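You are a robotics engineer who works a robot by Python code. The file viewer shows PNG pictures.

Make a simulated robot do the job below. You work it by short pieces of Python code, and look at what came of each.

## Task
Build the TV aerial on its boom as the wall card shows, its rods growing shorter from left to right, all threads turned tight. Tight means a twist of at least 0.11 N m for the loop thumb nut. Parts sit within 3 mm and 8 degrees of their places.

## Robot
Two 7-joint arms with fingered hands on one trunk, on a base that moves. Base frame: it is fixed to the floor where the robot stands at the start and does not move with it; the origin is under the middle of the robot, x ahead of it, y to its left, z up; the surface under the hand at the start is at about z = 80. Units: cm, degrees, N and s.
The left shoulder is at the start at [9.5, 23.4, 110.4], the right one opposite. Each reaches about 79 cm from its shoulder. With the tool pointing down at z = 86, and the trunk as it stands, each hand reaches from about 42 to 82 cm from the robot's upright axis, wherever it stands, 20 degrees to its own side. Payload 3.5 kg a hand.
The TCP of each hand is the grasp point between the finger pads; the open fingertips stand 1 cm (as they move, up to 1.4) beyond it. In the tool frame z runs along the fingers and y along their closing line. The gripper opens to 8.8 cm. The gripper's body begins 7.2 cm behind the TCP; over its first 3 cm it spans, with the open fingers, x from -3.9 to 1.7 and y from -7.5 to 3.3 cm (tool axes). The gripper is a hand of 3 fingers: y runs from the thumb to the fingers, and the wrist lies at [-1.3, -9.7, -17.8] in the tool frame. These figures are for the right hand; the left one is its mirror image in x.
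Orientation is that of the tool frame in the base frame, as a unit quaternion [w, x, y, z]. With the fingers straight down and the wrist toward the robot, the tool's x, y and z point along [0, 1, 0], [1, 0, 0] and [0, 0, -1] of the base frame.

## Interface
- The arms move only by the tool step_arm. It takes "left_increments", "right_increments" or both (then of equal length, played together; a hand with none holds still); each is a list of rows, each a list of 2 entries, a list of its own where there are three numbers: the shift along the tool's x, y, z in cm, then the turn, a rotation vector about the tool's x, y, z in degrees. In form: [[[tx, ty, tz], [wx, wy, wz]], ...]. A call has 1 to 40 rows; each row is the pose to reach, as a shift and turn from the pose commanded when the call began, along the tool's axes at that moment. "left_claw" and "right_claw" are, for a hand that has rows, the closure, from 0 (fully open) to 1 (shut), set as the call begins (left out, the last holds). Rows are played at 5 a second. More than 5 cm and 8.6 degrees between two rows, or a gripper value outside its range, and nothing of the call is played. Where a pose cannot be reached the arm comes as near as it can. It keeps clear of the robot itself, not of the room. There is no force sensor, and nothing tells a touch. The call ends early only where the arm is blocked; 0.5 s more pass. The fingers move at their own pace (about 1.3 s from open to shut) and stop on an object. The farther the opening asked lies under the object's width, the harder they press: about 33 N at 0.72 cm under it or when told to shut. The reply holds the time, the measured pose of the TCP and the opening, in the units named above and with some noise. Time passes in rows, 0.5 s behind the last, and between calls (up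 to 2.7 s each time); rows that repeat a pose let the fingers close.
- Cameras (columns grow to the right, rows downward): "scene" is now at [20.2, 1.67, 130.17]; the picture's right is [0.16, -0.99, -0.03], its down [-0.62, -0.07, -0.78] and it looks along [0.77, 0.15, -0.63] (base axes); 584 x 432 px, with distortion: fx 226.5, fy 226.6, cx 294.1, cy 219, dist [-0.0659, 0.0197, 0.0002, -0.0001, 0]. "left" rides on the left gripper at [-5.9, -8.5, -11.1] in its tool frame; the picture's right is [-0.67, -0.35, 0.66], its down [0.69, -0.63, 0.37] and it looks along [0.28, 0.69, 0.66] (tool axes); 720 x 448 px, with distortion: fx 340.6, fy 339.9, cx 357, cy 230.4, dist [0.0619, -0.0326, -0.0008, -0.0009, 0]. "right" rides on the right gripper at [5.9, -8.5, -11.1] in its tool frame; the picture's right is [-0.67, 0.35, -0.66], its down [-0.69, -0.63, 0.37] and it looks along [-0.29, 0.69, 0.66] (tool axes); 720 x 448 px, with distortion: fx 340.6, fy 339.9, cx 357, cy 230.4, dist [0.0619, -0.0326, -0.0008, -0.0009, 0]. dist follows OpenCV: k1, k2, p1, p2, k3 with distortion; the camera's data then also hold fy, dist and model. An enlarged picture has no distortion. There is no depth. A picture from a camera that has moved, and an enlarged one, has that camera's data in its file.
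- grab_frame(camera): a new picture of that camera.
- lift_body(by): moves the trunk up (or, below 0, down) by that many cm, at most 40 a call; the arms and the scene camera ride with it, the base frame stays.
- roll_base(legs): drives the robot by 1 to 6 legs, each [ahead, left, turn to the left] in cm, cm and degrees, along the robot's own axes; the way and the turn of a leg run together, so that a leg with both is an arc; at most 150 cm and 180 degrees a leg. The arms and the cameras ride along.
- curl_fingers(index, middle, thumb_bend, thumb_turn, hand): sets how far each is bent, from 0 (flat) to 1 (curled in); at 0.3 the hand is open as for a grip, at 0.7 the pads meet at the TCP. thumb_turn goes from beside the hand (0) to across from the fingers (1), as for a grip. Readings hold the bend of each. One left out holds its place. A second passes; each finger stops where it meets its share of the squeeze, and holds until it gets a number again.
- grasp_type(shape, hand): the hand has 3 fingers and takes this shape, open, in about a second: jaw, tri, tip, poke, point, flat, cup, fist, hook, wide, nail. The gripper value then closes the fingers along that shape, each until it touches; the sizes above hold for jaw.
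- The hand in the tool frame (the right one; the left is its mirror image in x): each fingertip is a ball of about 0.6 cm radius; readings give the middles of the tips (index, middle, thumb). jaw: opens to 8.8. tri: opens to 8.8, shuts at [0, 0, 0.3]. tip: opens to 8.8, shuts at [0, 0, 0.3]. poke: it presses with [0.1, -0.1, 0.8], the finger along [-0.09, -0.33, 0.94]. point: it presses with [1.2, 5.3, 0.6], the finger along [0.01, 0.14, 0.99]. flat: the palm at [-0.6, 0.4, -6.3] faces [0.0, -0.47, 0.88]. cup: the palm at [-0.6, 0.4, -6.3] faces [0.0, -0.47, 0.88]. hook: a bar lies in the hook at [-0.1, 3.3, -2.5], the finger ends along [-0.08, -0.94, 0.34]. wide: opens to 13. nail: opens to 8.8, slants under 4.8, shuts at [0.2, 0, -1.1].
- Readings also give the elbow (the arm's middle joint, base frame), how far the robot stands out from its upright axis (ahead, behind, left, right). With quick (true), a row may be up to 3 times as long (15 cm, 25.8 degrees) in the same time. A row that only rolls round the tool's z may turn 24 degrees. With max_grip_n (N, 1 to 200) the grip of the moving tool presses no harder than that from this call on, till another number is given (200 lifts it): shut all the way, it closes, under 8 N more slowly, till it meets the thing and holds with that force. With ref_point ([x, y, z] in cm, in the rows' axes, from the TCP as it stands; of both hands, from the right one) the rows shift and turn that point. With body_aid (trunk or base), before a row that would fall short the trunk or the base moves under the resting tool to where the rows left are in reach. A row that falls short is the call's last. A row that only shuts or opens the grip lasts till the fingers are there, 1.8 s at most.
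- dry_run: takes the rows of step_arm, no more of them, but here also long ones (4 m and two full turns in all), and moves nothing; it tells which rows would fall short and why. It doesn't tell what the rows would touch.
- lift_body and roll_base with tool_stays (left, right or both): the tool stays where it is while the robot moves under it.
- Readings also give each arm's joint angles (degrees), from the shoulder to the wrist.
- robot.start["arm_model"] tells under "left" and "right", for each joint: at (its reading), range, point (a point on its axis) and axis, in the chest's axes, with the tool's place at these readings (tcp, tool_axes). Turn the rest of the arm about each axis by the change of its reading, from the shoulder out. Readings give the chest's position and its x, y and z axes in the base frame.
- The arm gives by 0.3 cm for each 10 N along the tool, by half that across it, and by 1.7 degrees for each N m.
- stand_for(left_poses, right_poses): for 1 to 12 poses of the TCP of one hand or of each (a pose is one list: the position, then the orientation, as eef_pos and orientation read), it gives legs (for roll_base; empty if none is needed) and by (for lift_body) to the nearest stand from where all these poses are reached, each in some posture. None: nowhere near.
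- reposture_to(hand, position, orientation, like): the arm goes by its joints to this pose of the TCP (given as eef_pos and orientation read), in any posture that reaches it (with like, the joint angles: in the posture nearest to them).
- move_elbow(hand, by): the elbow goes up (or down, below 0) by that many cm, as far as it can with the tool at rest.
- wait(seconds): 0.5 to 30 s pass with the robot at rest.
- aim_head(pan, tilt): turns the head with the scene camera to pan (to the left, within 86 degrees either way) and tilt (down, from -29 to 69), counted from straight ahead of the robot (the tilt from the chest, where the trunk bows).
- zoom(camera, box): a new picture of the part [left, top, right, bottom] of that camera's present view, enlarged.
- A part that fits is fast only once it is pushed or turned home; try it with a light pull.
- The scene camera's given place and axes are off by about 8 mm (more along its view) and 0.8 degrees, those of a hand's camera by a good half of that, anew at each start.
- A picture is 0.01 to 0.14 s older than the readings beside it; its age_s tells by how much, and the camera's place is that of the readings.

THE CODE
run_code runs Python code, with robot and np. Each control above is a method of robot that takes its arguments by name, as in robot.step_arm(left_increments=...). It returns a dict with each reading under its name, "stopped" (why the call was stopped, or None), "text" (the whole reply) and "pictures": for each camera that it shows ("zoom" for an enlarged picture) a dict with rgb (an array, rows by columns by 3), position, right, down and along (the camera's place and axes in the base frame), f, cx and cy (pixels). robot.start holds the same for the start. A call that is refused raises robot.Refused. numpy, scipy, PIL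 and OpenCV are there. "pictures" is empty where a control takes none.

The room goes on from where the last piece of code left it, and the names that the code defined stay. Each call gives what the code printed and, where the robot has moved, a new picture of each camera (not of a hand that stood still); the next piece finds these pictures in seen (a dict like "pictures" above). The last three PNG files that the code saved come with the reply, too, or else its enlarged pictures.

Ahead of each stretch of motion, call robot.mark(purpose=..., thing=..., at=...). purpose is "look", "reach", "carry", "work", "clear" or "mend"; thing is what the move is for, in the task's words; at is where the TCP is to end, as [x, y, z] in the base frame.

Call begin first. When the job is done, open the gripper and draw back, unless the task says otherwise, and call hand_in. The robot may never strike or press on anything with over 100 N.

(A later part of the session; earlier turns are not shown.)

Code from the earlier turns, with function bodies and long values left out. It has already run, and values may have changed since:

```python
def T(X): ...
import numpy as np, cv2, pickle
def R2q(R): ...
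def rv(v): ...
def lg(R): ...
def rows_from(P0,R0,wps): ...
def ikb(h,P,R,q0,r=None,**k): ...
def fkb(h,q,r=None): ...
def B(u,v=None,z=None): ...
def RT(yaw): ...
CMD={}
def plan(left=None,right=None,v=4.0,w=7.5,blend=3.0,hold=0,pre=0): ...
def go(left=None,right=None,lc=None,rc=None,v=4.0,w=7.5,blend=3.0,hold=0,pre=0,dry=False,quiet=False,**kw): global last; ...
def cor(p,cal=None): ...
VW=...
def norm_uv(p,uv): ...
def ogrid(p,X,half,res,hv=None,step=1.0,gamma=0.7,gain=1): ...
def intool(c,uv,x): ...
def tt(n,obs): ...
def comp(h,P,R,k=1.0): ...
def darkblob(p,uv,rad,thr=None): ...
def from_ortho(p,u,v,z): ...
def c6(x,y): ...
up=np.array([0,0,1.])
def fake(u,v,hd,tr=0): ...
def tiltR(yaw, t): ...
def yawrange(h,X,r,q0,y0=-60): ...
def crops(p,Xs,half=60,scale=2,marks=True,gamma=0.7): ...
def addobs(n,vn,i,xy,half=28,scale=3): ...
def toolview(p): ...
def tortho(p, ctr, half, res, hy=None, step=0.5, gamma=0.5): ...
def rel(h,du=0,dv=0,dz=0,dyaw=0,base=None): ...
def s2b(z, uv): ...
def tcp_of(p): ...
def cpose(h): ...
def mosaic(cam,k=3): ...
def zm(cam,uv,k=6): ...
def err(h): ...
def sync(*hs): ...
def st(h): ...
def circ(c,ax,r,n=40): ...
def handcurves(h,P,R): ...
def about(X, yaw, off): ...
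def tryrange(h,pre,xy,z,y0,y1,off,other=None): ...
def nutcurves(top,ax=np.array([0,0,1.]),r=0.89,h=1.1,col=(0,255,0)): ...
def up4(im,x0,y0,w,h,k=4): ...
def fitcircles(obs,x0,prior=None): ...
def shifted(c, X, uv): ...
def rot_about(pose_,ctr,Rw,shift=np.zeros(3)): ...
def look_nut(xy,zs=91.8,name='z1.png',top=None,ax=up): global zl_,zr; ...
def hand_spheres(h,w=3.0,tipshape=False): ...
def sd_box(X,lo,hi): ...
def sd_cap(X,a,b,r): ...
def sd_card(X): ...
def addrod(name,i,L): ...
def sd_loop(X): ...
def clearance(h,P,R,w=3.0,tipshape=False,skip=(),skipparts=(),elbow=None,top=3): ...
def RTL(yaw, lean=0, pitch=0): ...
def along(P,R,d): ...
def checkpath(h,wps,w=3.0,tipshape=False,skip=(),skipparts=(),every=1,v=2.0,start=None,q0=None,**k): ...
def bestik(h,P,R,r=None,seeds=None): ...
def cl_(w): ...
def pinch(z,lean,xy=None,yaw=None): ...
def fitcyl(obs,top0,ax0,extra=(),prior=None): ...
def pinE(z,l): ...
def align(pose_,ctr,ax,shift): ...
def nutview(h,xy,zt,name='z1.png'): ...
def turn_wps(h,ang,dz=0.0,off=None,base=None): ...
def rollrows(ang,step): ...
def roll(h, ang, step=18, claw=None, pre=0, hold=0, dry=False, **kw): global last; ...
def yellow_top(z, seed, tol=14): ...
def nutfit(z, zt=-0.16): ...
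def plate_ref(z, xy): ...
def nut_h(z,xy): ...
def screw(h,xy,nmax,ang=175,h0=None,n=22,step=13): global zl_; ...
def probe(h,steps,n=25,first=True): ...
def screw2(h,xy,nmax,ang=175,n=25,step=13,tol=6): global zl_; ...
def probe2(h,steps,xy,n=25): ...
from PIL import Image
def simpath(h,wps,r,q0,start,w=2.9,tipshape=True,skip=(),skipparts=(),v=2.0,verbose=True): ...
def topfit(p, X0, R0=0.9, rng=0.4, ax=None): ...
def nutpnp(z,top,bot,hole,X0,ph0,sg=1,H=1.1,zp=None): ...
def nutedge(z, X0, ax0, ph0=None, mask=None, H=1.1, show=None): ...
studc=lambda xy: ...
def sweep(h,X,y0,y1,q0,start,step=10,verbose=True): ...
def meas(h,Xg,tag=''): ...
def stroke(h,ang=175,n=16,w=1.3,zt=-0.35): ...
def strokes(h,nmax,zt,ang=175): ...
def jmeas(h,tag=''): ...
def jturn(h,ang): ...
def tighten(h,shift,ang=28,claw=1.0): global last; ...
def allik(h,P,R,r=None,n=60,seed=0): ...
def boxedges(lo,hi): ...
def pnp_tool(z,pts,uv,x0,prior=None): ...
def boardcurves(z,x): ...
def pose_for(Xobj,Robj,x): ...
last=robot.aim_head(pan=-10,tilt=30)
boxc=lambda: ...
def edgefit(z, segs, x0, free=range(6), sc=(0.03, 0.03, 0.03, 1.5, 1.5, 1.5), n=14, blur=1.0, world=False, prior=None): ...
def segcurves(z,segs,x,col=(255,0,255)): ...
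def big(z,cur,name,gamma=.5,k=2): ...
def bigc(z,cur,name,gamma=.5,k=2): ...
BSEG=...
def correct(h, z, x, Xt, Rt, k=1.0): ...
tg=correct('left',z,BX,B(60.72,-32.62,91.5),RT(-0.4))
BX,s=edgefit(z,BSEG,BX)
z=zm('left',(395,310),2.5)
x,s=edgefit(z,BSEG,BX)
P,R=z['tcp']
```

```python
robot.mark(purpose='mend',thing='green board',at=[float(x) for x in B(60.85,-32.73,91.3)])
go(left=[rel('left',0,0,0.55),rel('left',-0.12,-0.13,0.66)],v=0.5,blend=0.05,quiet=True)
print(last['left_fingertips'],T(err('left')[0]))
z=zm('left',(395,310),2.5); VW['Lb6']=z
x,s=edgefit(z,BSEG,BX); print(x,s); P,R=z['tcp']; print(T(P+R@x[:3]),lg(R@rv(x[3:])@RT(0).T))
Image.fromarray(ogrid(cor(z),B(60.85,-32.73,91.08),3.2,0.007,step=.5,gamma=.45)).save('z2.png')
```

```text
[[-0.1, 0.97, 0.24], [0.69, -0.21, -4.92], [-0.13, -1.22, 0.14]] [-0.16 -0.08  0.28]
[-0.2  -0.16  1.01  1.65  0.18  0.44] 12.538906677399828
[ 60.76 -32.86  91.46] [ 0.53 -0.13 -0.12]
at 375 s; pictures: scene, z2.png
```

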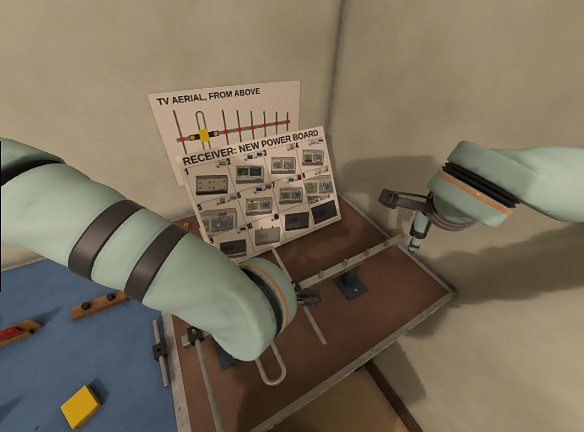

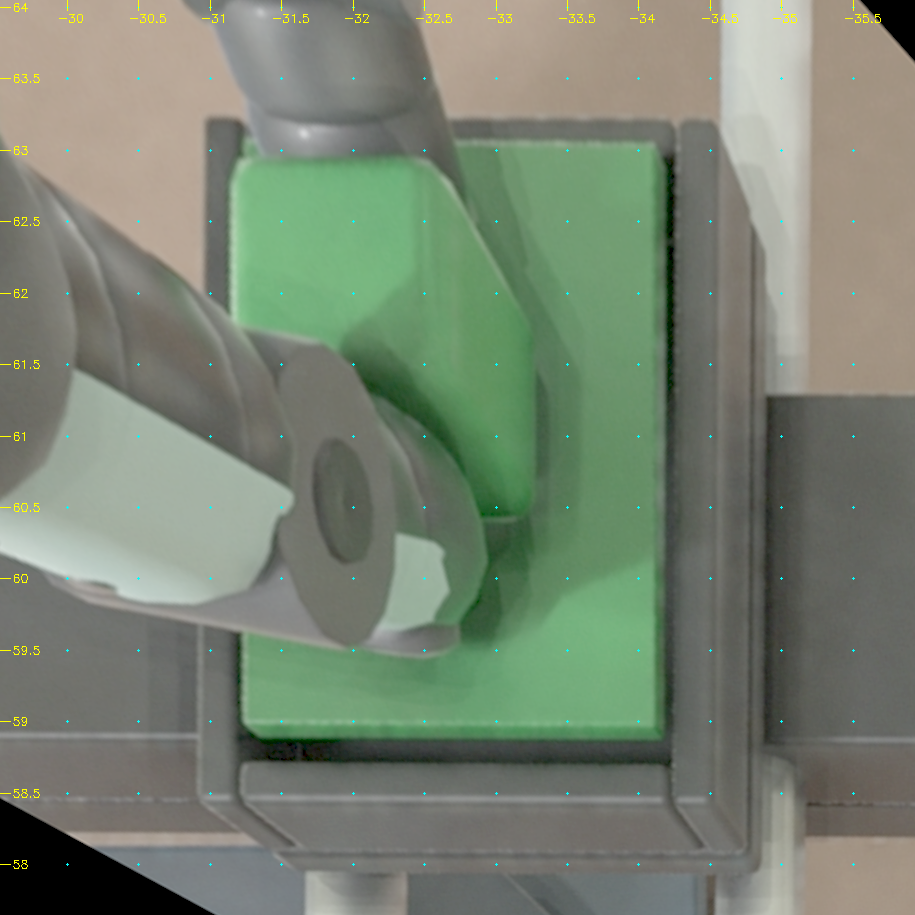

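```python
robot.mark(purpose='carry',thing='green board',at=[float(x) for x in B(60.85,-32.73,91.3)])
go(left=[rel('left',0,0.06,0),rel('left',0,0.06,-0.5)],v=0.4,blend=0.02,quiet=True)
print(last['left_fingertips'],T(err('left')[0]))
z=zm('left',(395,310),2.5); VW['Lb6']=z
bigc(z,segcurves(z,BSEG,BX),'z1.png')
```

```text
[[-0.1, 0.97, 0.24], [0.69, -0.21, -4.92], [-0.13, -1.22, 0.14]] [ 0.02 -0.08  0.15]
at 376 s; pictures: scene, left, z1.png
```

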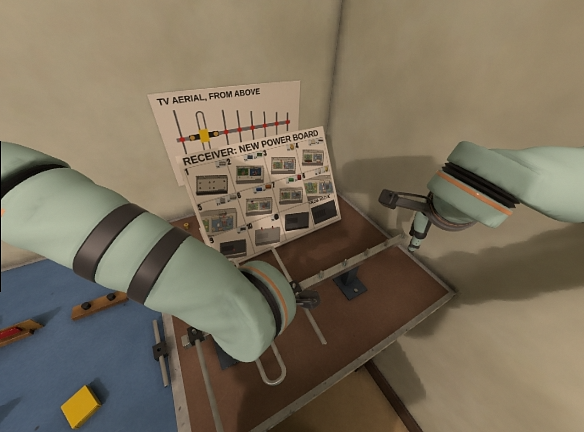

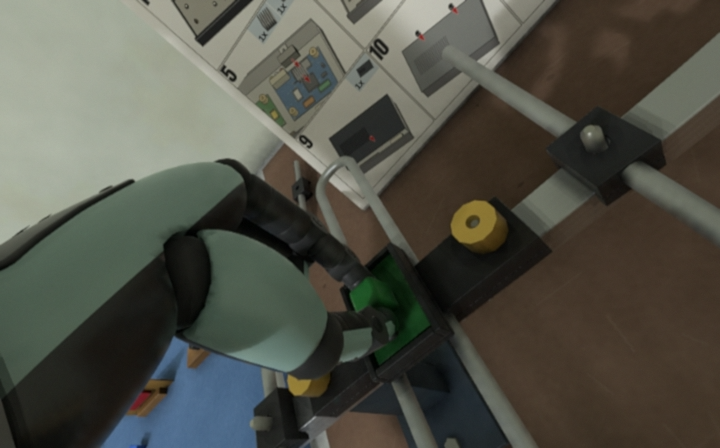

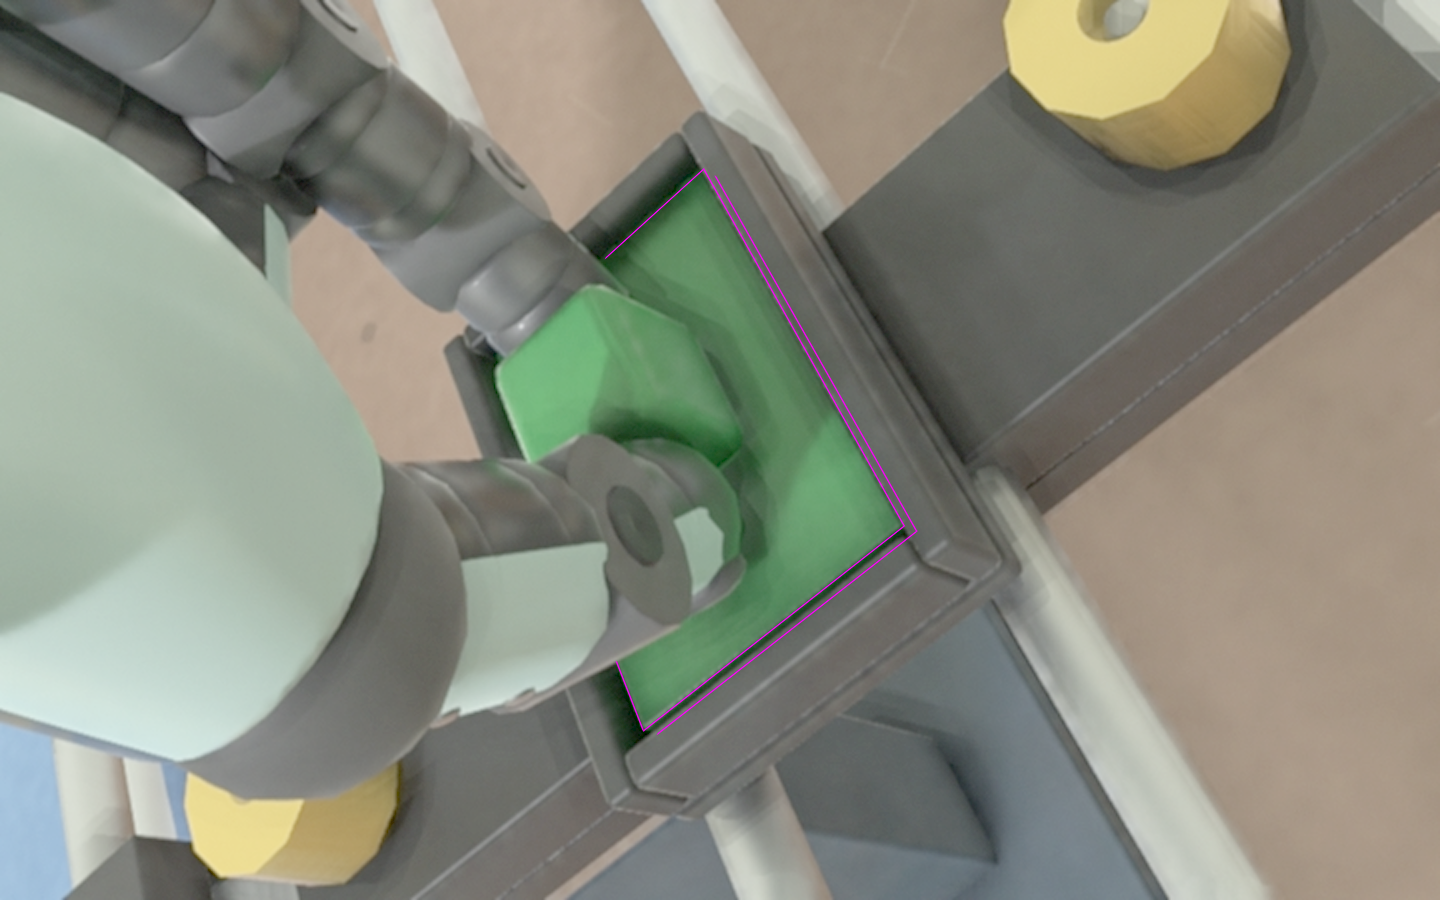

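```python
go(left=[rel('left',0,0,-0.95)],v=0.5,quiet=True)
print(last['left_fingertips'],T(err('left')[0]))
z=zm('left',(395,310),2.5); VW['Lb7']=z
bigc(z,segcurves(z,BSEG,BX),'z1.png')
c=cor(z); P,R=z['tcp']; print(T(P+R@BX[:3]))
```

```text
[[-0.1, 0.97, 0.24], [0.69, -0.21, -4.92], [-0.03, -1.16, 0.16]] [-0.03 -0.08  0.85]
[ 60.86 -32.81  90.58]
at 377 s; pictures: scene, left, z1.png
```

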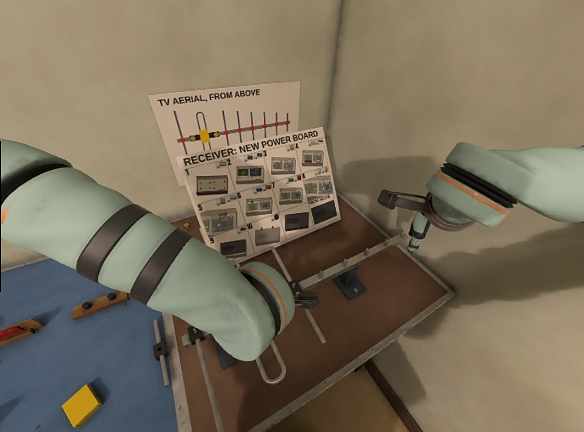

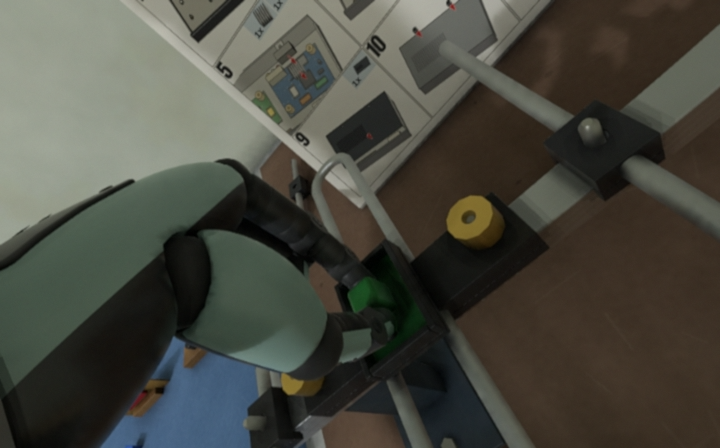

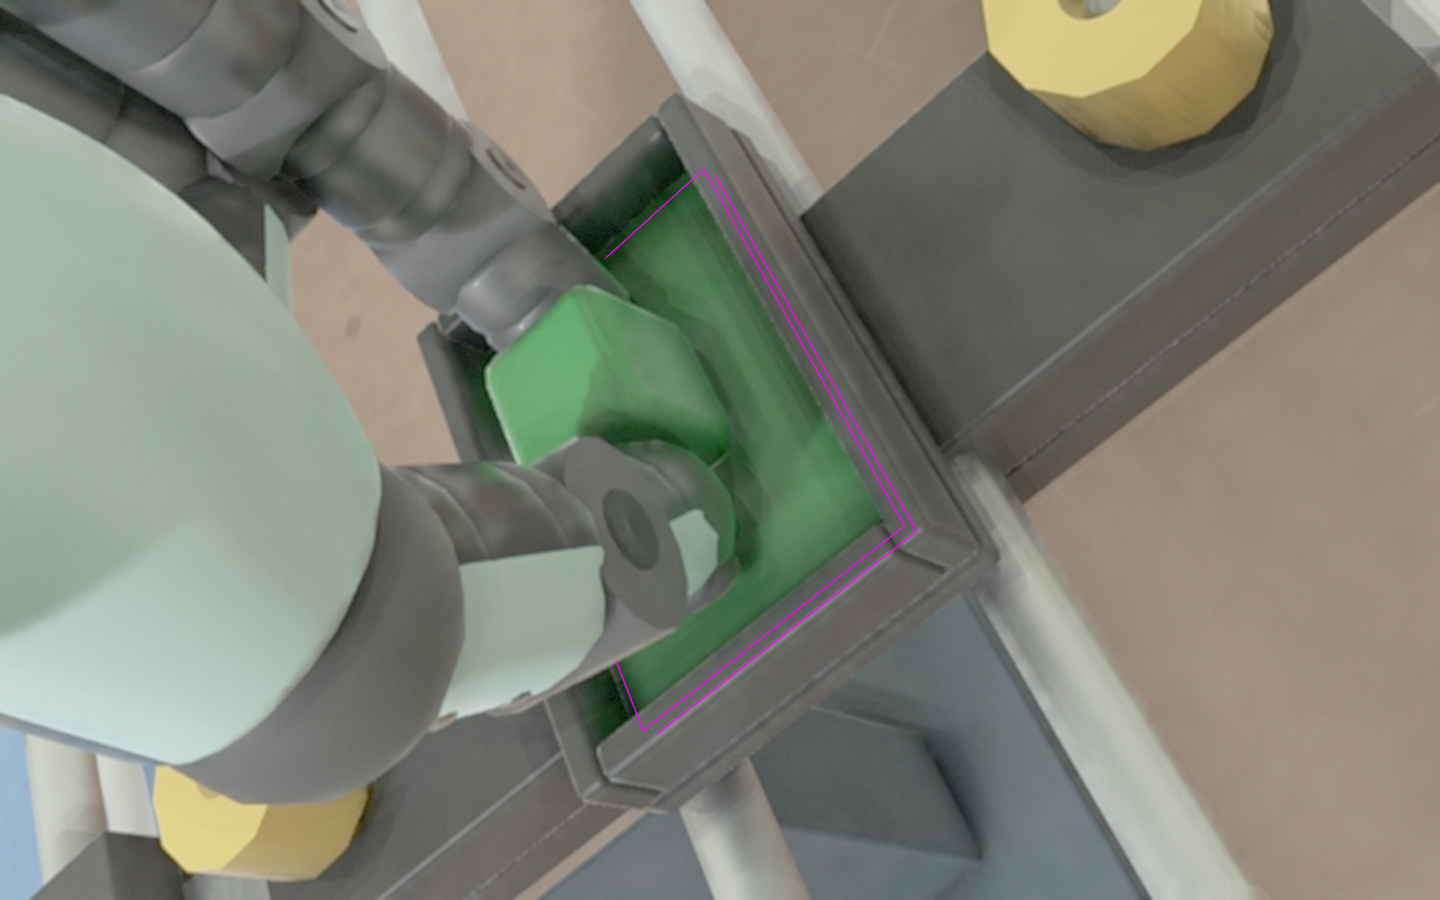

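```python
robot.mark(purpose='work',thing='green board',at=[float(x) for x in CMD['left'][0]+up*1.0])
def rimo(z,zz=91.08): return ogrid(cor(z),B(60.85,-32.73,zz),3.0,0.009,step=.5,gamma=.45)
a=rimo(z)
go(left=[rel('left',0,0,1.05)],v=0.5,quiet=True)
print(last['left_fingertips'],T(err('left')[0]))
z=zm('left',(395,310),2.5); VW['Lb8']=z
Image.fromarray(np.hstack([a,rimo(z)])).save('z1.png')
bigc(z,segcurves(z,BSEG,BX),'z2.png')
```

```text
[[-0.1, 0.97, 0.24], [0.69, -0.21, -4.92], [-0.08, -1.22, 0.21]] [-0.16 -0.03  0.13]
at 378 s; pictures: scene, left, z1.png, z2.png
```

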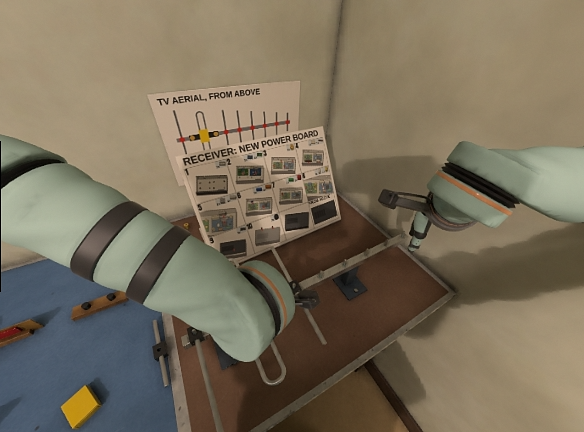

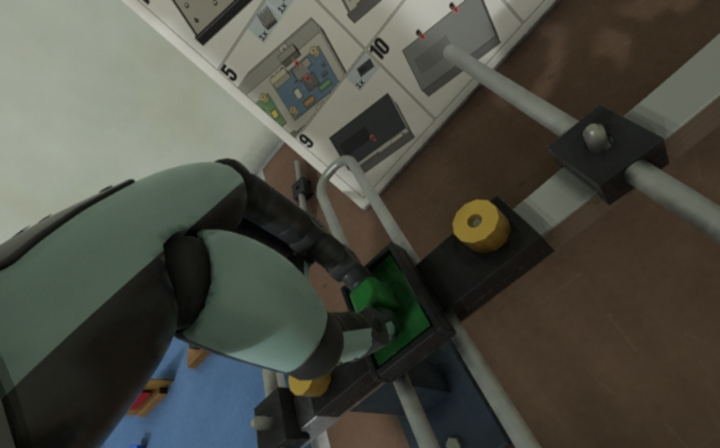

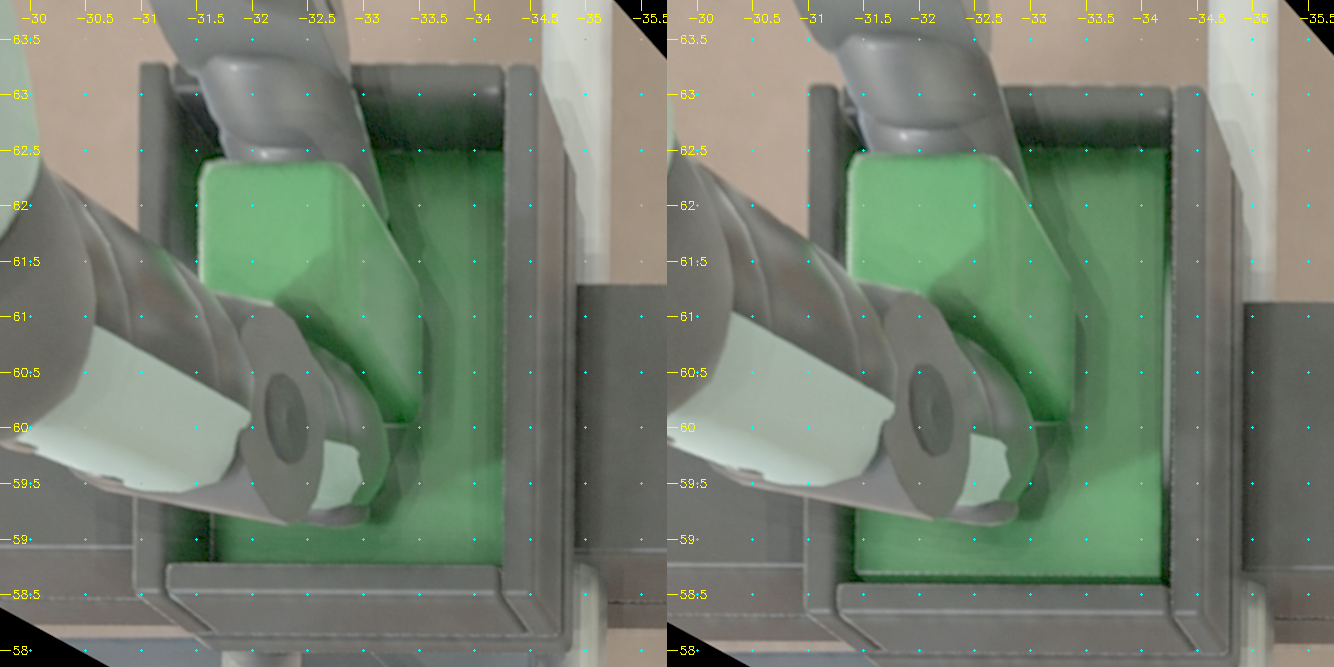

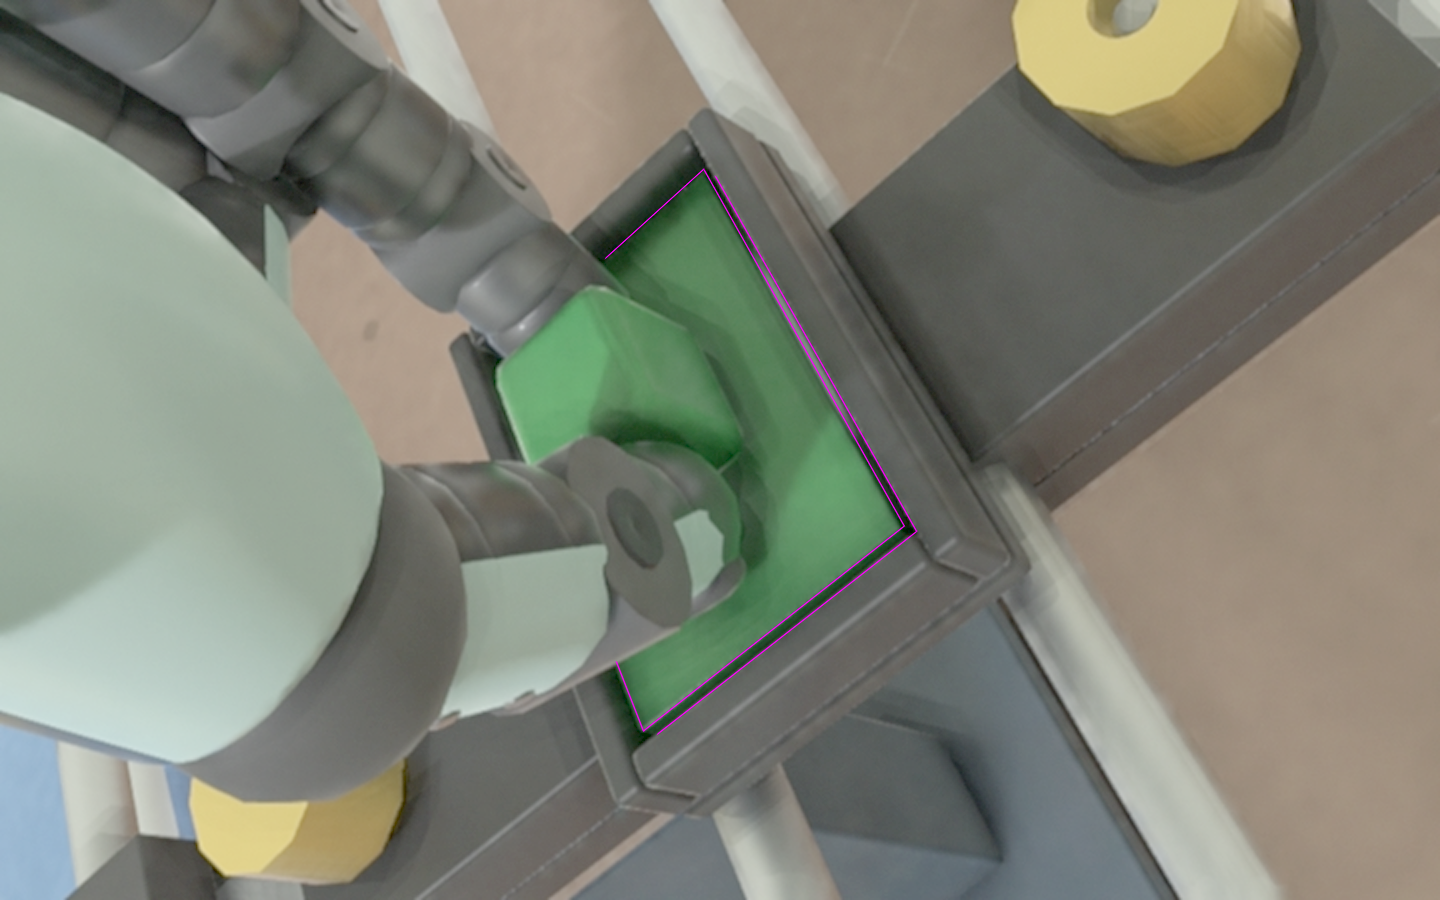

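```python
go(left=[rel('left',0,0,-1.5)],v=0.6,quiet=True)
print(last['left_fingertips'],T(err('left')[0]))
z=zm('left',(395,310),2.5); a=rimo(z)
robot.mark(purpose='clear',thing='green board',at=[float(x) for x in CMD['left'][0]+up*6])
go(left=[rel('left',0,0,0.9),rel('left',0,0,1.1),rel('left',0,0,4)],lc=cl_(1.9),v=0.8,blend=0.05,quiet=True)
z=zm('left',(420,320),2.5); VW['Lb9']=z
Image.fromarray(np.hstack([a,rimo(z)])).save('z1.png')
```

```text
[[-0.1, 0.97, 0.24], [0.69, -0.21, -4.92], [-0.07, -1.12, 0.19]] [-0.26 -0.07  1.19]
at 382 s; pictures: scene, left, z1.png
```

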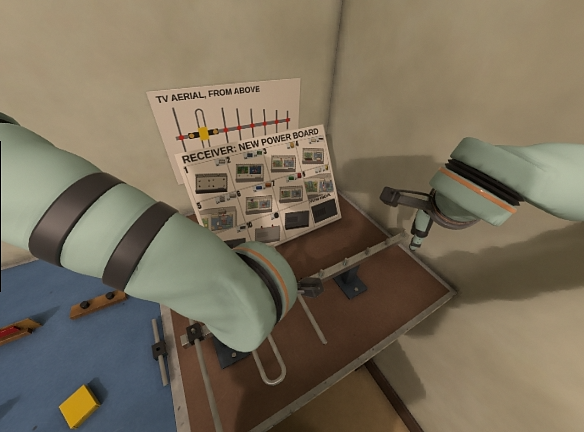

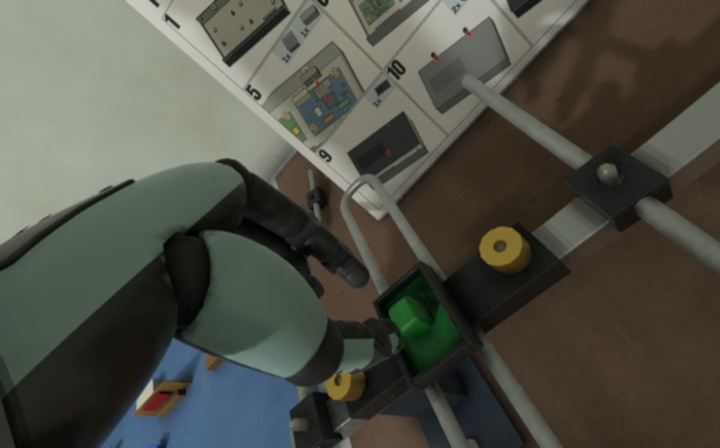

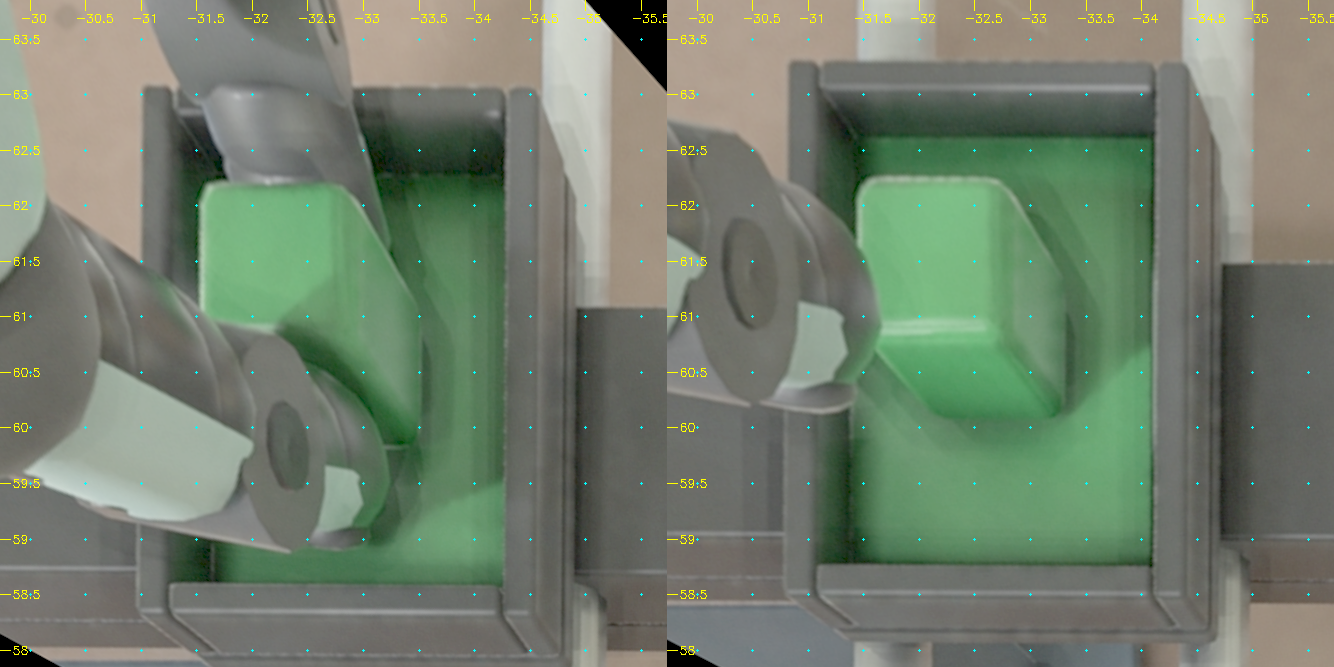

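```python
Image.fromarray(ogrid(cor(VW['SM']),B(80,34,81.2),16,0.04,hv=26,step=2)).save('z1.png')
for wp in ([(B(62,-28,99),RT(-8)),(B(72,5,100),RT(-20)),(B(81,36,92),RT(0)),(B(82,38.6,81.5),RT(0))],):
    go(left=wp,dry=True)
    q=simpath('left',wp,last,last['left_joint angles'],CMD['left'],skip=('table','misc','chassis'))
    wp2=[(B(82,38.6,95),RT(0)),(B(72,0,101),RT(-50)),(B(60.82,-49.15,98),RT(-90)),(B(60.82,-49.15,90),RT(-90))]
    simpath('left',wp2,last,q,wp[-1],skip=('table','misc','chassis'))
    go(left=wp+wp2,dry=True,v=6,w=10)
```

```text
rows 24 left hand would fall short: row 6, 7, 8, 9, 10, 11, 12, 13, 22, 23, 24 (row 6: joint 1, 3, 4 at its end (1 is at the shoulder); short by 2.9 cm and 1.0 degrees; another posture of the arm reaches the last pose; with body_aid the robot looks for a place from which the rows are in reach)
left fingertips at the last pose, as now bent (base frame): [[70.6, 58.9, 81.4], [68.7, 59.1, 85.8], [67.6, 58.1, 81.4]]
left short 6.6 margin 3 q [167.0, 144.0, -144.0, 61.0, 105.0, -66.0, -10.0] elb [ 44.  26. 104.] [(2.64, 'loop', 'thumbtip', 0)]
left short 6.4 margin 3 q [128.0, 24.0, -114.0, 93.0, 113.0, -21.0, 23.0] elb [ 62. -15. 123.] [(0.2, 'boom', 'indextip', 57), (1.1, 'studs', 'thumbtip', 56), (2.11, 'rodd', 'thumbtip', 57)]
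rows 34 left hand would fall short: row 4, 5, 6, 7, 8, 15, 16 (row 4: joint 1, 3, 4 at its end (1 is at the shoulder); short by 2.1 cm and 1.0 degrees; another posture of the arm reaches the last pose; with body_aid the robot looks for a place from which the rows are in reach)
left fingertips at the last pose, as now bent (base frame): [[71.8, -33.2, 89.9], [72.0, -31.3, 94.3], [71.0, -30.2, 89.9]]
at 382 s; pictures: scene, z1.png
```

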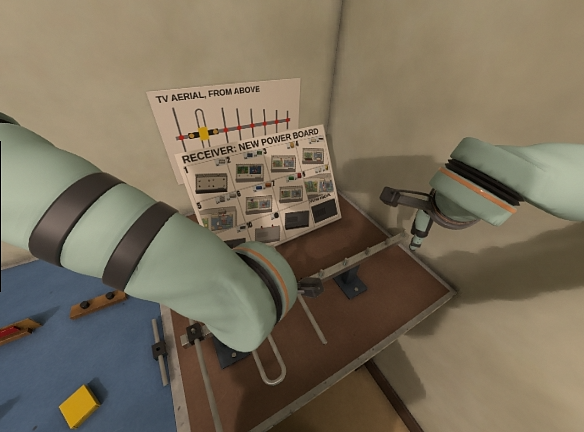

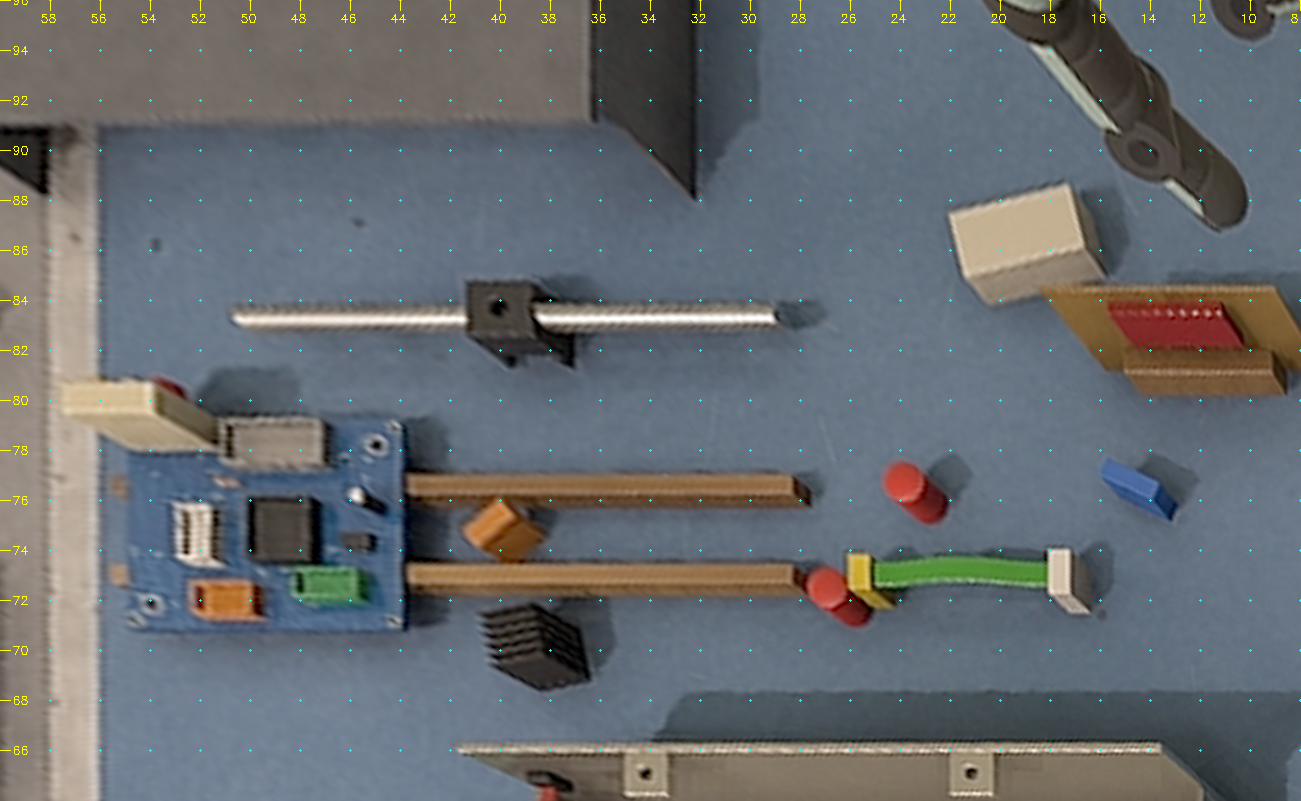

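```python
def dryok(left=None,right=None,v=4.0,w=7.5,blend=3.0,**kw):
    pl=plan(left,right,v,w,blend); n=len(next(iter(pl.values()))); st_=max(1,int(np.ceil(n/40)))
    a={h+'_increments':rows_from(*CMD[h],p[::-1][::st_][::-1]) for h,p in pl.items()}
    return n,robot.dry_run(**a,**kw)['text'].split('\n')[0][:230]
RF=RTL(0,0,-6); XF=B(83.3,39.6,81.45)
for via in ([(B(66,-28,98),RT(-10)),(B(80,-5,97),RT(-10)),(B(84,25,94),RT(0))],
            [(B(66,-28,98),RT(-10)),(B(78,-8,97),RT(10)),(B(82,20,94),RT(30))],
            [(B(66,-28,98),RT(-20)),(B(78,-8,97),RT(-30)),(B(84,20,94),RT(-20))],
            [(B(66,-28,98),RT(-20)),(B(78,-8,95),RT(-10)),(B(80,20,91),RT(20))]):
    wp=via+[(XF+up*7,RF),(XF,RF)]
    print(dryok(left=wp)); simpath('left',wp,last,last['left_joint angles'],CMD['left'],skip=('table','misc','chassis'))
s=allik('left',XF,RF,n=100)
for x in [x for x in s if x[2][2]>100][:14]: print(x)
```

```text
(24, 'left hand would fall short: row 21, 22, 23, 24 (row 21: joint 3, 5 at its end (1 is at the shoulder); short by 0.9 cm and 0.0 degrees; another posture of the arm reaches the last pose; with body_aid the robot looks for a place fro')
left short 10.4 margin 3 q [0.0, 93.0, -23.0, 51.0, 160.0, -36.0, -41.0] elb [ 49.  27. 108.] [(2.52, 'loop', 'thumbtip', 0)]
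(24, 'left hand would fall short: row 22, 23, 24 (row 22: joint 3, 5 at its end (1 is at the shoulder); short by 3.8 cm and 3.0 degrees; another posture of the arm reaches the last pose; with body_aid the robot looks for a place from wh')
left short 10.4 margin 3 q [0.0, 93.0, -23.0, 51.0, 160.0, -36.0, -41.0] elb [ 49.  27. 108.] [(2.52, 'loop', 'thumbtip', 0)]
(25, 'left hand would fall short: row 22, 23, 24, 25 (row 22: joint 3, 5 at its end (1 is at the shoulder); short by 1.9 cm and 2.0 degrees; another posture of the arm reaches the last pose; with body_aid the robot looks for a place fro')
left short 10.4 margin 3 q [0.0, 93.0, -23.0, 51.0, 160.0, -36.0, -41.0] elb [ 49.  27. 108.] [(2.5, 'loop', 'thumbtip', 0)]
(24, 'left hand would fall short: row 22, 23, 24 (row 22: joint 3, 5 at its end (1 is at the shoulder); short by 3.7 cm and 2.0 degrees; another posture of the arm reaches the last pose; with body_aid the robot looks for a place from wh')
left short 10.4 margin 3 q [0.0, 93.0, -23.0, 51.0, 160.0, -36.0, -41.0] elb [ 49.  27. 108.] [(2.5, 'loop', 'thumbtip', 0)]
(49, [10, 97, -43, 51, -19, 34, 111], [50.0, 26.0, 110.0])
(49, [9, 97, -40, 51, -21, 34, 112], [50.0, 26.0, 110.0])
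(49, [8, 97, -39, 51, -22, 34, 113], [50.0, 26.0, 110.0])
(48, [23, 99, -62, 52, -6, 33, 104], [51.0, 26.0, 111.0])
(48, [20, 99, -58, 52, -8, 33, 105], [51.0, 26.0, 111.0])
(48, [-1, 92, -19, 50, -43, 37, 122], [49.0, 27.0, 108.0])
(47, [49, 100, -98, 52, 12, 35, 93], [53.0, 25.0, 112.0])
(47, [47, 100, -96, 52, 11, 35, 93], [53.0, 25.0, 112.0])
(47, [43, 100, -90, 52, 8, 34, 95], [52.0, 25.0, 112.0])
(47, [40, 100, -86, 52, 6, 34, 96], [52.0, 25.0, 112.0])
(47, [39, 100, -85, 52, 6, 34, 96], [52.0, 25.0, 112.0])
(47, [36, 100, -81, 52, 4, 34, 98], [52.0, 25.0, 112.0])
(47, [34, 100, -77, 52, 2, 34, 99], [52.0, 25.0, 112.0])
(47, [28, 100, -70, 52, -1, 34, 101], [51.0, 26.0, 111.0])
at 382 s; pictures: scene
```

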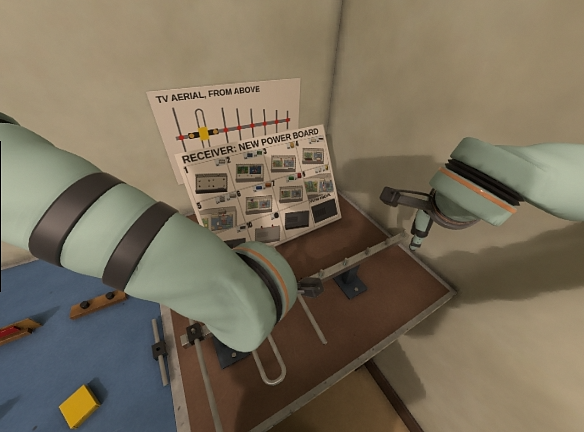

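```python
def jpath(h,qa,qb,n=12,r=None,**k):
    worst={}
    for t in np.linspace(0,1,n+1):
        q=np.array(qa)*(1-t)+np.array(qb)*t; P,R,pts=fkb(h,q,r); e=T(pts[3])
        print(round(t,2),T(P).round(0),'zdir',T(R[:,2]).round(2),'elb',e.round(0),clearance(h,P,R,3.3,False,elbow=e,top=2,**k))
q0=np.array(last['left_joint angles'])
via=[(B(66,-28,99),RT(-12)),(B(78,-6,99),RT(-10))]
qv=simpath('left',via,last,q0,CMD['left'],skip=('table','misc','chassis'))
Ph=(B(82.5,39.3,92),RF)
qt,a,b=ikb('left',*Ph,np.array([60,100,-100,52,15,35,90])); print(qt.round(0),a,b)
jpath('left',qv,qt); print(); jpath('left',q0,qt)
```

```text
left short 0.0 margin 6 q [112.0, 102.0, -95.0, 128.0, 93.0, -74.0, 87.0] elb [ 54.  22. 120.] [(2.56, 'loop', 'thumbtip', 0)]
[  70.  114. -103.   61.  -21.   39.  115.] 0.005615037699169652 0.012498298556274587
0.0 [78. -6. 99.] zdir [ 0.  0. -1.] elb [ 54.  22. 120.] [(15.59, 'wood', 'indextip'), (18.09, 'table', 'indextip')]
0.08 [83. -4. 99.] zdir [ 0.1  -0.1  -0.99] elb [ 54.  22. 120.] [(15.41, 'wood', 'thumbtip'), (17.91, 'table', 'thumbtip')]
0.17 [87. -1. 99.] zdir [ 0.2  -0.16 -0.97] elb [ 54.  23. 119.] [(15.3, 'wood', 'thumbtip'), (16.7, 'backwall', 'index')]
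0.25 [90.  2. 99.] zdir [ 0.3  -0.2  -0.93] elb [ 53.  23. 119.] [(13.62, 'backwall', 'index'), (15.57, 'misc', 'thumbtip')]
0.33 [93.  6. 99.] zdir [ 0.38 -0.21 -0.9 ] elb [ 53.  23. 118.] [(11.34, 'backwall', 'index'), (14.78, 'misc', 'thumbtip')]
0.42 [94. 10. 99.] zdir [ 0.45 -0.21 -0.87] elb [ 52.  24. 118.] [(9.74, 'backwall', 'indextip'), (14.79, 'misc', 'thumbtip')]
0.5 [95. 14. 98.] zdir [ 0.49 -0.2  -0.85] elb [ 52.  24. 118.] [(8.97, 'backwall', 'indextip'), (14.58, 'misc', 'thumbtip')]
0.58 [95. 18. 98.] zdir [ 0.5  -0.18 -0.85] elb [ 51.  24. 118.] [(9.01, 'backwall', 'indextip'), (13.86, 'misc', 'thumbtip')]
0.67 [94. 22. 97.] zdir [ 0.48 -0.16 -0.86] elb [ 51.  25. 118.] [(9.8, 'backwall', 'middletip'), (12.58, 'misc', 'thumbtip')]
0.75 [93. 26. 95.] zdir [ 0.43 -0.13 -0.89] elb [ 50.  25. 118.] [(11.3, 'misc', 'thumbtip'), (11.37, 'backwall', 'middletip')]
0.83 [90. 30. 94.] zdir [ 0.35 -0.09 -0.93] elb [ 50.  25. 118.] [(11.8, 'misc', 'thumbtip'), (12.38, 'table', 'thumbtip')]
0.92 [87. 35. 93.] zdir [ 0.24 -0.05 -0.97] elb [ 49.  25. 118.] [(11.4, 'table', 'thumbtip'), (14.26, 'misc', 'thumbtip')]
1.0 [83. 39. 92.] zdir [ 0.1   0.   -0.99] elb [ 48.  25. 118.] [(10.89, 'table', 'thumbtip'), (14.7, 'chassis', 'thumbtip')]

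0.0 [ 61. -33.  95.] zdir [ 0.04  0.   -1.  ] elb [ 62. -10. 127.] [(2.72, 'loop', 'thumbtip'), (4.52, 'nutA', 'middletip')]
0.08 [ 65. -35.  95.] zdir [-0.03 -0.21 -0.98] elb [ 64.  -7. 126.] [(3.19, 'loop', 'thumbtip'), (4.35, 'studs', 'thumbtip')]
0.17 [ 71. -36.  96.] zdir [-0.04 -0.4  -0.92] elb [ 66.  -3. 123.] [(4.34, 'loop', 'middletip'), (7.66, 'rodd', 'indextip')]
0.25 [ 78. -35.  96.] zdir [ 0.   -0.54 -0.84] elb [ 66.   1. 121.] [(5.3, 'card', 'middletip'), (6.12, 'loop', 'thumbtip')]
0.33 [ 85. -32.  96.] zdir [ 0.08 -0.63 -0.77] elb [ 66.   5. 120.] [(-0.46, 'card', 'middletip'), (10.31, 'loop', 'thumbtip')]
0.42 [ 91. -26.  96.] zdir [ 0.16 -0.67 -0.72] elb [ 66.   8. 118.] [(1.92, 'card', 'thumbtip'), (12.08, 'backwall', 'index')]
0.5 [ 96. -19.  96.] zdir [ 0.24 -0.67 -0.7 ] elb [ 64.  12. 117.] [(7.63, 'backwall', 'index'), (10.45, 'card', 'thumbtip')]
0.58 [ 99. -10.  95.] zdir [ 0.3  -0.63 -0.72] elb [ 63.  15. 116.] [(4.93, 'backwall', 'index'), (13.35, 'table', 'thumbtip')]
0.67 [100.  -0.  93.] zdir [ 0.34 -0.56 -0.76] elb [ 60.  18. 115.] [(4.17, 'backwall', 'index'), (11.84, 'table', 'thumbtip')]
0.75 [99. 10. 92.] zdir [ 0.35 -0.45 -0.82] elb [ 58.  21. 115.] [(5.34, 'backwall', 'middle'), (10.4, 'table', 'thumbtip')]
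0.83 [95. 20. 91.] zdir [ 0.31 -0.32 -0.9 ] elb [ 55.  23. 116.] [(8.13, 'misc', 'thumbtip'), (8.5, 'backwall', 'middle')]
0.92 [90. 30. 91.] zdir [ 0.23 -0.16 -0.96] elb [ 52.  25. 117.] [(9.19, 'misc', 'thumbtip'), (9.44, 'table', 'thumbtip')]
1.0 [83. 39. 92.] zdir [ 0.1   0.   -0.99] elb [ 48.  25. 118.] [(10.89, 'table', 'thumbtip'), (14.7, 'chassis', 'thumbtip')]
at 382 s; pictures: none, as the robot has not moved
```

```python
q1=simpath('left',[(XF,RF)],last,qt,Ph,skip=('table','misc','chassis'))
RS=RTL(-90,0,-6)
for via in ([(B(76,5,101),RTL(-40,0,-6))],[(B(76,5,101),RTL(-10,0,-6)),(B(68,-30,100),RTL(-40,0,-6))],[(B(78,15,99),RTL(-50,0,-6)),(B(70,-20,100),RS)]):
    simpath('left',[(XF+up*12,RF)]+via+[(B(60.82,-49.15,98),RS),(B(60.82,-49.15,90),RS)],last,q1,(XF,RF),skip=('table','misc','chassis'),tipshape=False)
```

```text
left short 0.0 margin 33 q [58.0, 100.0, -111.0, 52.0, 18.0, 36.0, 89.0] elb [ 53.  24. 113.] []
left short 34.8 margin 3 q [-63.0, 144.0, 76.0, 128.0, 63.0, -12.0, 46.0] elb [ 61.  10. 121.] [(0.02, 'boom', 'thumbtip', 57), (1.06, 'studs', 'thumbtip', 56), (1.79, 'rodd', 'thumbtip', 57)]
left short 36.5 margin 3 q [72.0, 16.0, -46.0, 97.0, -150.0, 86.0, 163.0] elb [ 63. -11.  96.] [(0.02, 'boom', 'thumbtip', 58), (1.06, 'studs', 'thumbtip', 57), (1.79, 'rodd', 'thumbtip', 58)]
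left short 0.0 margin 3 q [76.0, 20.0, -52.0, 97.0, -144.0, 80.0, 169.0] elb [ 65. -10.  98.] [(0.02, 'boom', 'thumbtip', 57), (1.06, 'studs', 'thumbtip', 56), (1.79, 'rodd', 'thumbtip', 57)]
at 382 s; pictures: none, as the robot has not moved
```

```python
for lean,pitch in ((-8,0),(-12,0),(-12,-4),(-16,-4)):
    RF=RTL(0,lean,pitch); RS=RTL(-90,lean,pitch)
    wp=[(B(66,-28,98),RTL(-10,lean/3)),(B(80,-5,97),RTL(0,lean*.7)),(B(83,25,93),RF),(XF+up*7,RF),(XF,RF)]
    print(lean,pitch,dryok(left=wp)); q=simpath('left',wp,last,last['left_joint angles'],CMD['left'],skip=('table','misc','chassis'))
    wp2=[(XF+up*10,RF),(B(82,10,97),RTL(-15,lean,pitch)),(B(70,-25,99),RTL(-60,lean,pitch)),(B(60.82,-49.15,97),RS),(B(60.82,-49.15,90),RS)]
    simpath('left',wp2,last,q,wp[-1],skip=('table','misc','chassis'),tipshape=False); print(dryok(left=wp+wp2))
```

```text
-8 0 (24, 'every row is in reach')
left short 0.1 margin 3 q [29.0, 101.0, -65.0, 57.0, 161.0, -28.0, -39.0] elb [ 51.  25. 112.] [(2.52, 'loop', 'thumbtip', 0)]
left short 38.6 margin 3 q [-63.0, 144.0, 78.0, 129.0, 63.0, -17.0, 44.0] elb [ 61.  10. 121.] [(0.13, 'boom', 'indextip', 56), (1.1, 'studs', 'thumbtip', 55), (2.1, 'rodd', 'thumbtip', 56)]
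(50, 'left hand would fall short: row 21, 22, 23, 24, 25 (row 21: joint 1, 2 at its end (1 is at the shoulder); short by 1.2 cm and 1.0 degrees; another posture of the arm reaches the last pose; with body_aid the robot looks for a place')
-12 0 (24, 'every row is in reach')
left short 0.1 margin 3 q [51.0, 103.0, -91.0, 61.0, 161.0, -21.0, -41.0] elb [ 52.  25. 114.] [(2.52, 'loop', 'thumbtip', 0)]
left short 0.0 margin 4 q [87.0, 21.0, -64.0, 99.0, 78.0, -81.0, 43.0] elb [ 66. -12. 103.] [(0.1, 'boom', 'indextip', 56), (1.1, 'studs', 'thumbtip', 55), (2.09, 'rodd', 'thumbtip', 56)]
(50, 'every row is in reach')
-12 -4 (24, 'left hand would fall short: row 23 (row 23: joint 5 at its end (1 is at the shoulder); short by 2.9 cm and 0.0 degrees; another posture of the arm reaches the last pose; with body_aid the robot looks for a place from which the row')
left short 0.1 margin 3 q [18.0, 103.0, -55.0, 63.0, 159.0, -17.0, -44.0] elb [ 50.  26. 113.] [(2.52, 'loop', 'thumbtip', 0)]
left short 36.3 margin 3 q [-63.0, 144.0, 77.0, 130.0, 51.0, -17.0, 52.0] elb [ 61.  10. 121.] [(0.1, 'boom', 'thumbtip', 56), (1.08, 'studs', 'thumbtip', 55), (1.88, 'rodd', 'thumbtip', 56)]
(50, 'left hand would fall short: row 11 (row 11: joint 5 at its end (1 is at the shoulder); short by 1.0 cm and 0.0 degrees; another posture of the arm reaches the last pose; with body_aid the robot looks for a place from which the row')
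-16 -4 (24, 'every row is in reach')
left short 0.0 margin 3 q [48.0, 105.0, -90.0, 67.0, 161.0, -10.0, -49.0] elb [ 51.  25. 114.] [(2.52, 'loop', 'thumbtip', 0)]
left short 0.0 margin 5 q [84.0, 21.0, -62.0, 103.0, 70.0, -81.0, 43.0] elb [ 66. -11. 102.] [(0.1, 'boom', 'thumbtip', 56), (1.08, 'studs', 'thumbtip', 55), (1.86, 'rodd', 'thumbtip', 56)]
(50, 'every row is in reach')
at 382 s; pictures: scene
```

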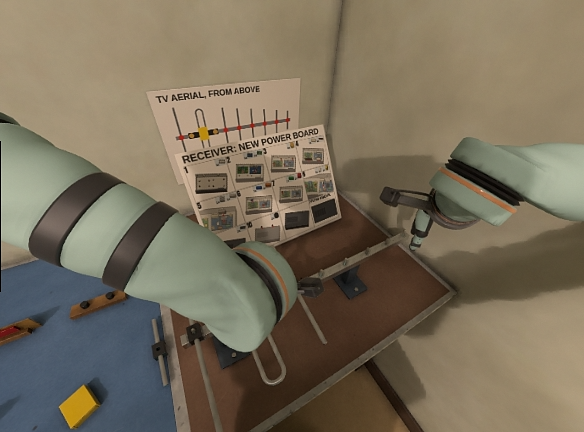

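```python
robot.mark(purpose='clear',thing='green board',at=[float(x) for x in B(77,2,103)])
wp=[(B(66,-28,100),RT(-12)),(B(77,2,103),RT(-19))]
print(dryok(left=wp))
r2=fake(12,-6,15); qr=np.array(last['right_joint angles']); S=fkb('right',qr,r2)[:2]; print(T(S[0]))
q=simpath('right',[(B(61,-1.7,92),RT(-62)),(B(61,-1.7,81.2),RT(-62)),(B(61,-1.7,96),RT(-62)),(B(60.85,-32.7,96),RT(-90)),(B(60.85,-32.7,92),RT(-90)),(B(60.85,-32.7,98),RT(-90)),(B(50,-8,95),RT(-15)),(B(48.6,-6.4,81.5),RT(-15))],r2,qr,S,tipshape=False,skip=('table','lid','rodb'))
q=simpath('right',[(B(50,-8,98),RT(-15)),(B(60.82,-55.66,98),RT(-90)),(B(60.82,-55.66,90),RT(-90)),(B(60.82,-55.66,98),RT(-90)),(B(65,-14.7,98),RT(-90)),(B(65,-14.7,81.5),RT(-90))],r2,q,(B(48.6,-6.4,81.5),RT(-15)),tipshape=False,skip=('table','lid','rodb','rodc'))
q=simpath('right',[(B(65,-14.7,98),RT(-90)),(B(60.82,-68.55,98),RT(-90)),(B(60.82,-68.55,90),RT(-90))],r2,q,(B(65,-14.7,81.5),RT(-90)),tipshape=False,skip=('table','lid','rodb','rodc'))
print(robot.stand_for(right_poses=[[*map(float,B(*X)),*map(float,R2q(RT(y)))] for X,y in [((61,-1.7,81.2),-62),((48.6,-6.4,81.5),-15),((65,-14.7,81.5),-90),((60.82,-68.55,90),-90)]])['text'][:400])
```

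```text
(13, 'every row is in reach')
[ 55.34 -35.58 101.76]
right short 0.0 margin 7 q [112.0, 22.0, -106.0, 125.0, -157.0, 108.0, -66.0] elb [ 51. -26. 115.] [(1.45, 'loop', 'middletip', 47), (2.51, 'nutA', 'thumbtip', 47)]
right short 0.0 margin 7 q [103.0, 24.0, -100.0, 75.0, -136.0, 125.0, -63.0] elb [ 52. -28. 111.] [(1.14, 'studs', 'thumbtip', 36), (1.66, 'boom', 'indextip', 36)]
right short 0.0 margin 23 q [104.0, 94.0, -115.0, 81.0, -132.0, 85.0, -100.0] elb [ 33. -56. 118.] [(0.2, 'boom', 'indextip', 40), (1.1, 'studs', 'thumbtip', 39)]
legs: [[-7.5, 15.0, 0.0], [0.0, 0.0, 30.0]]
by: 10.0
at 382 s; pictures: scene
```

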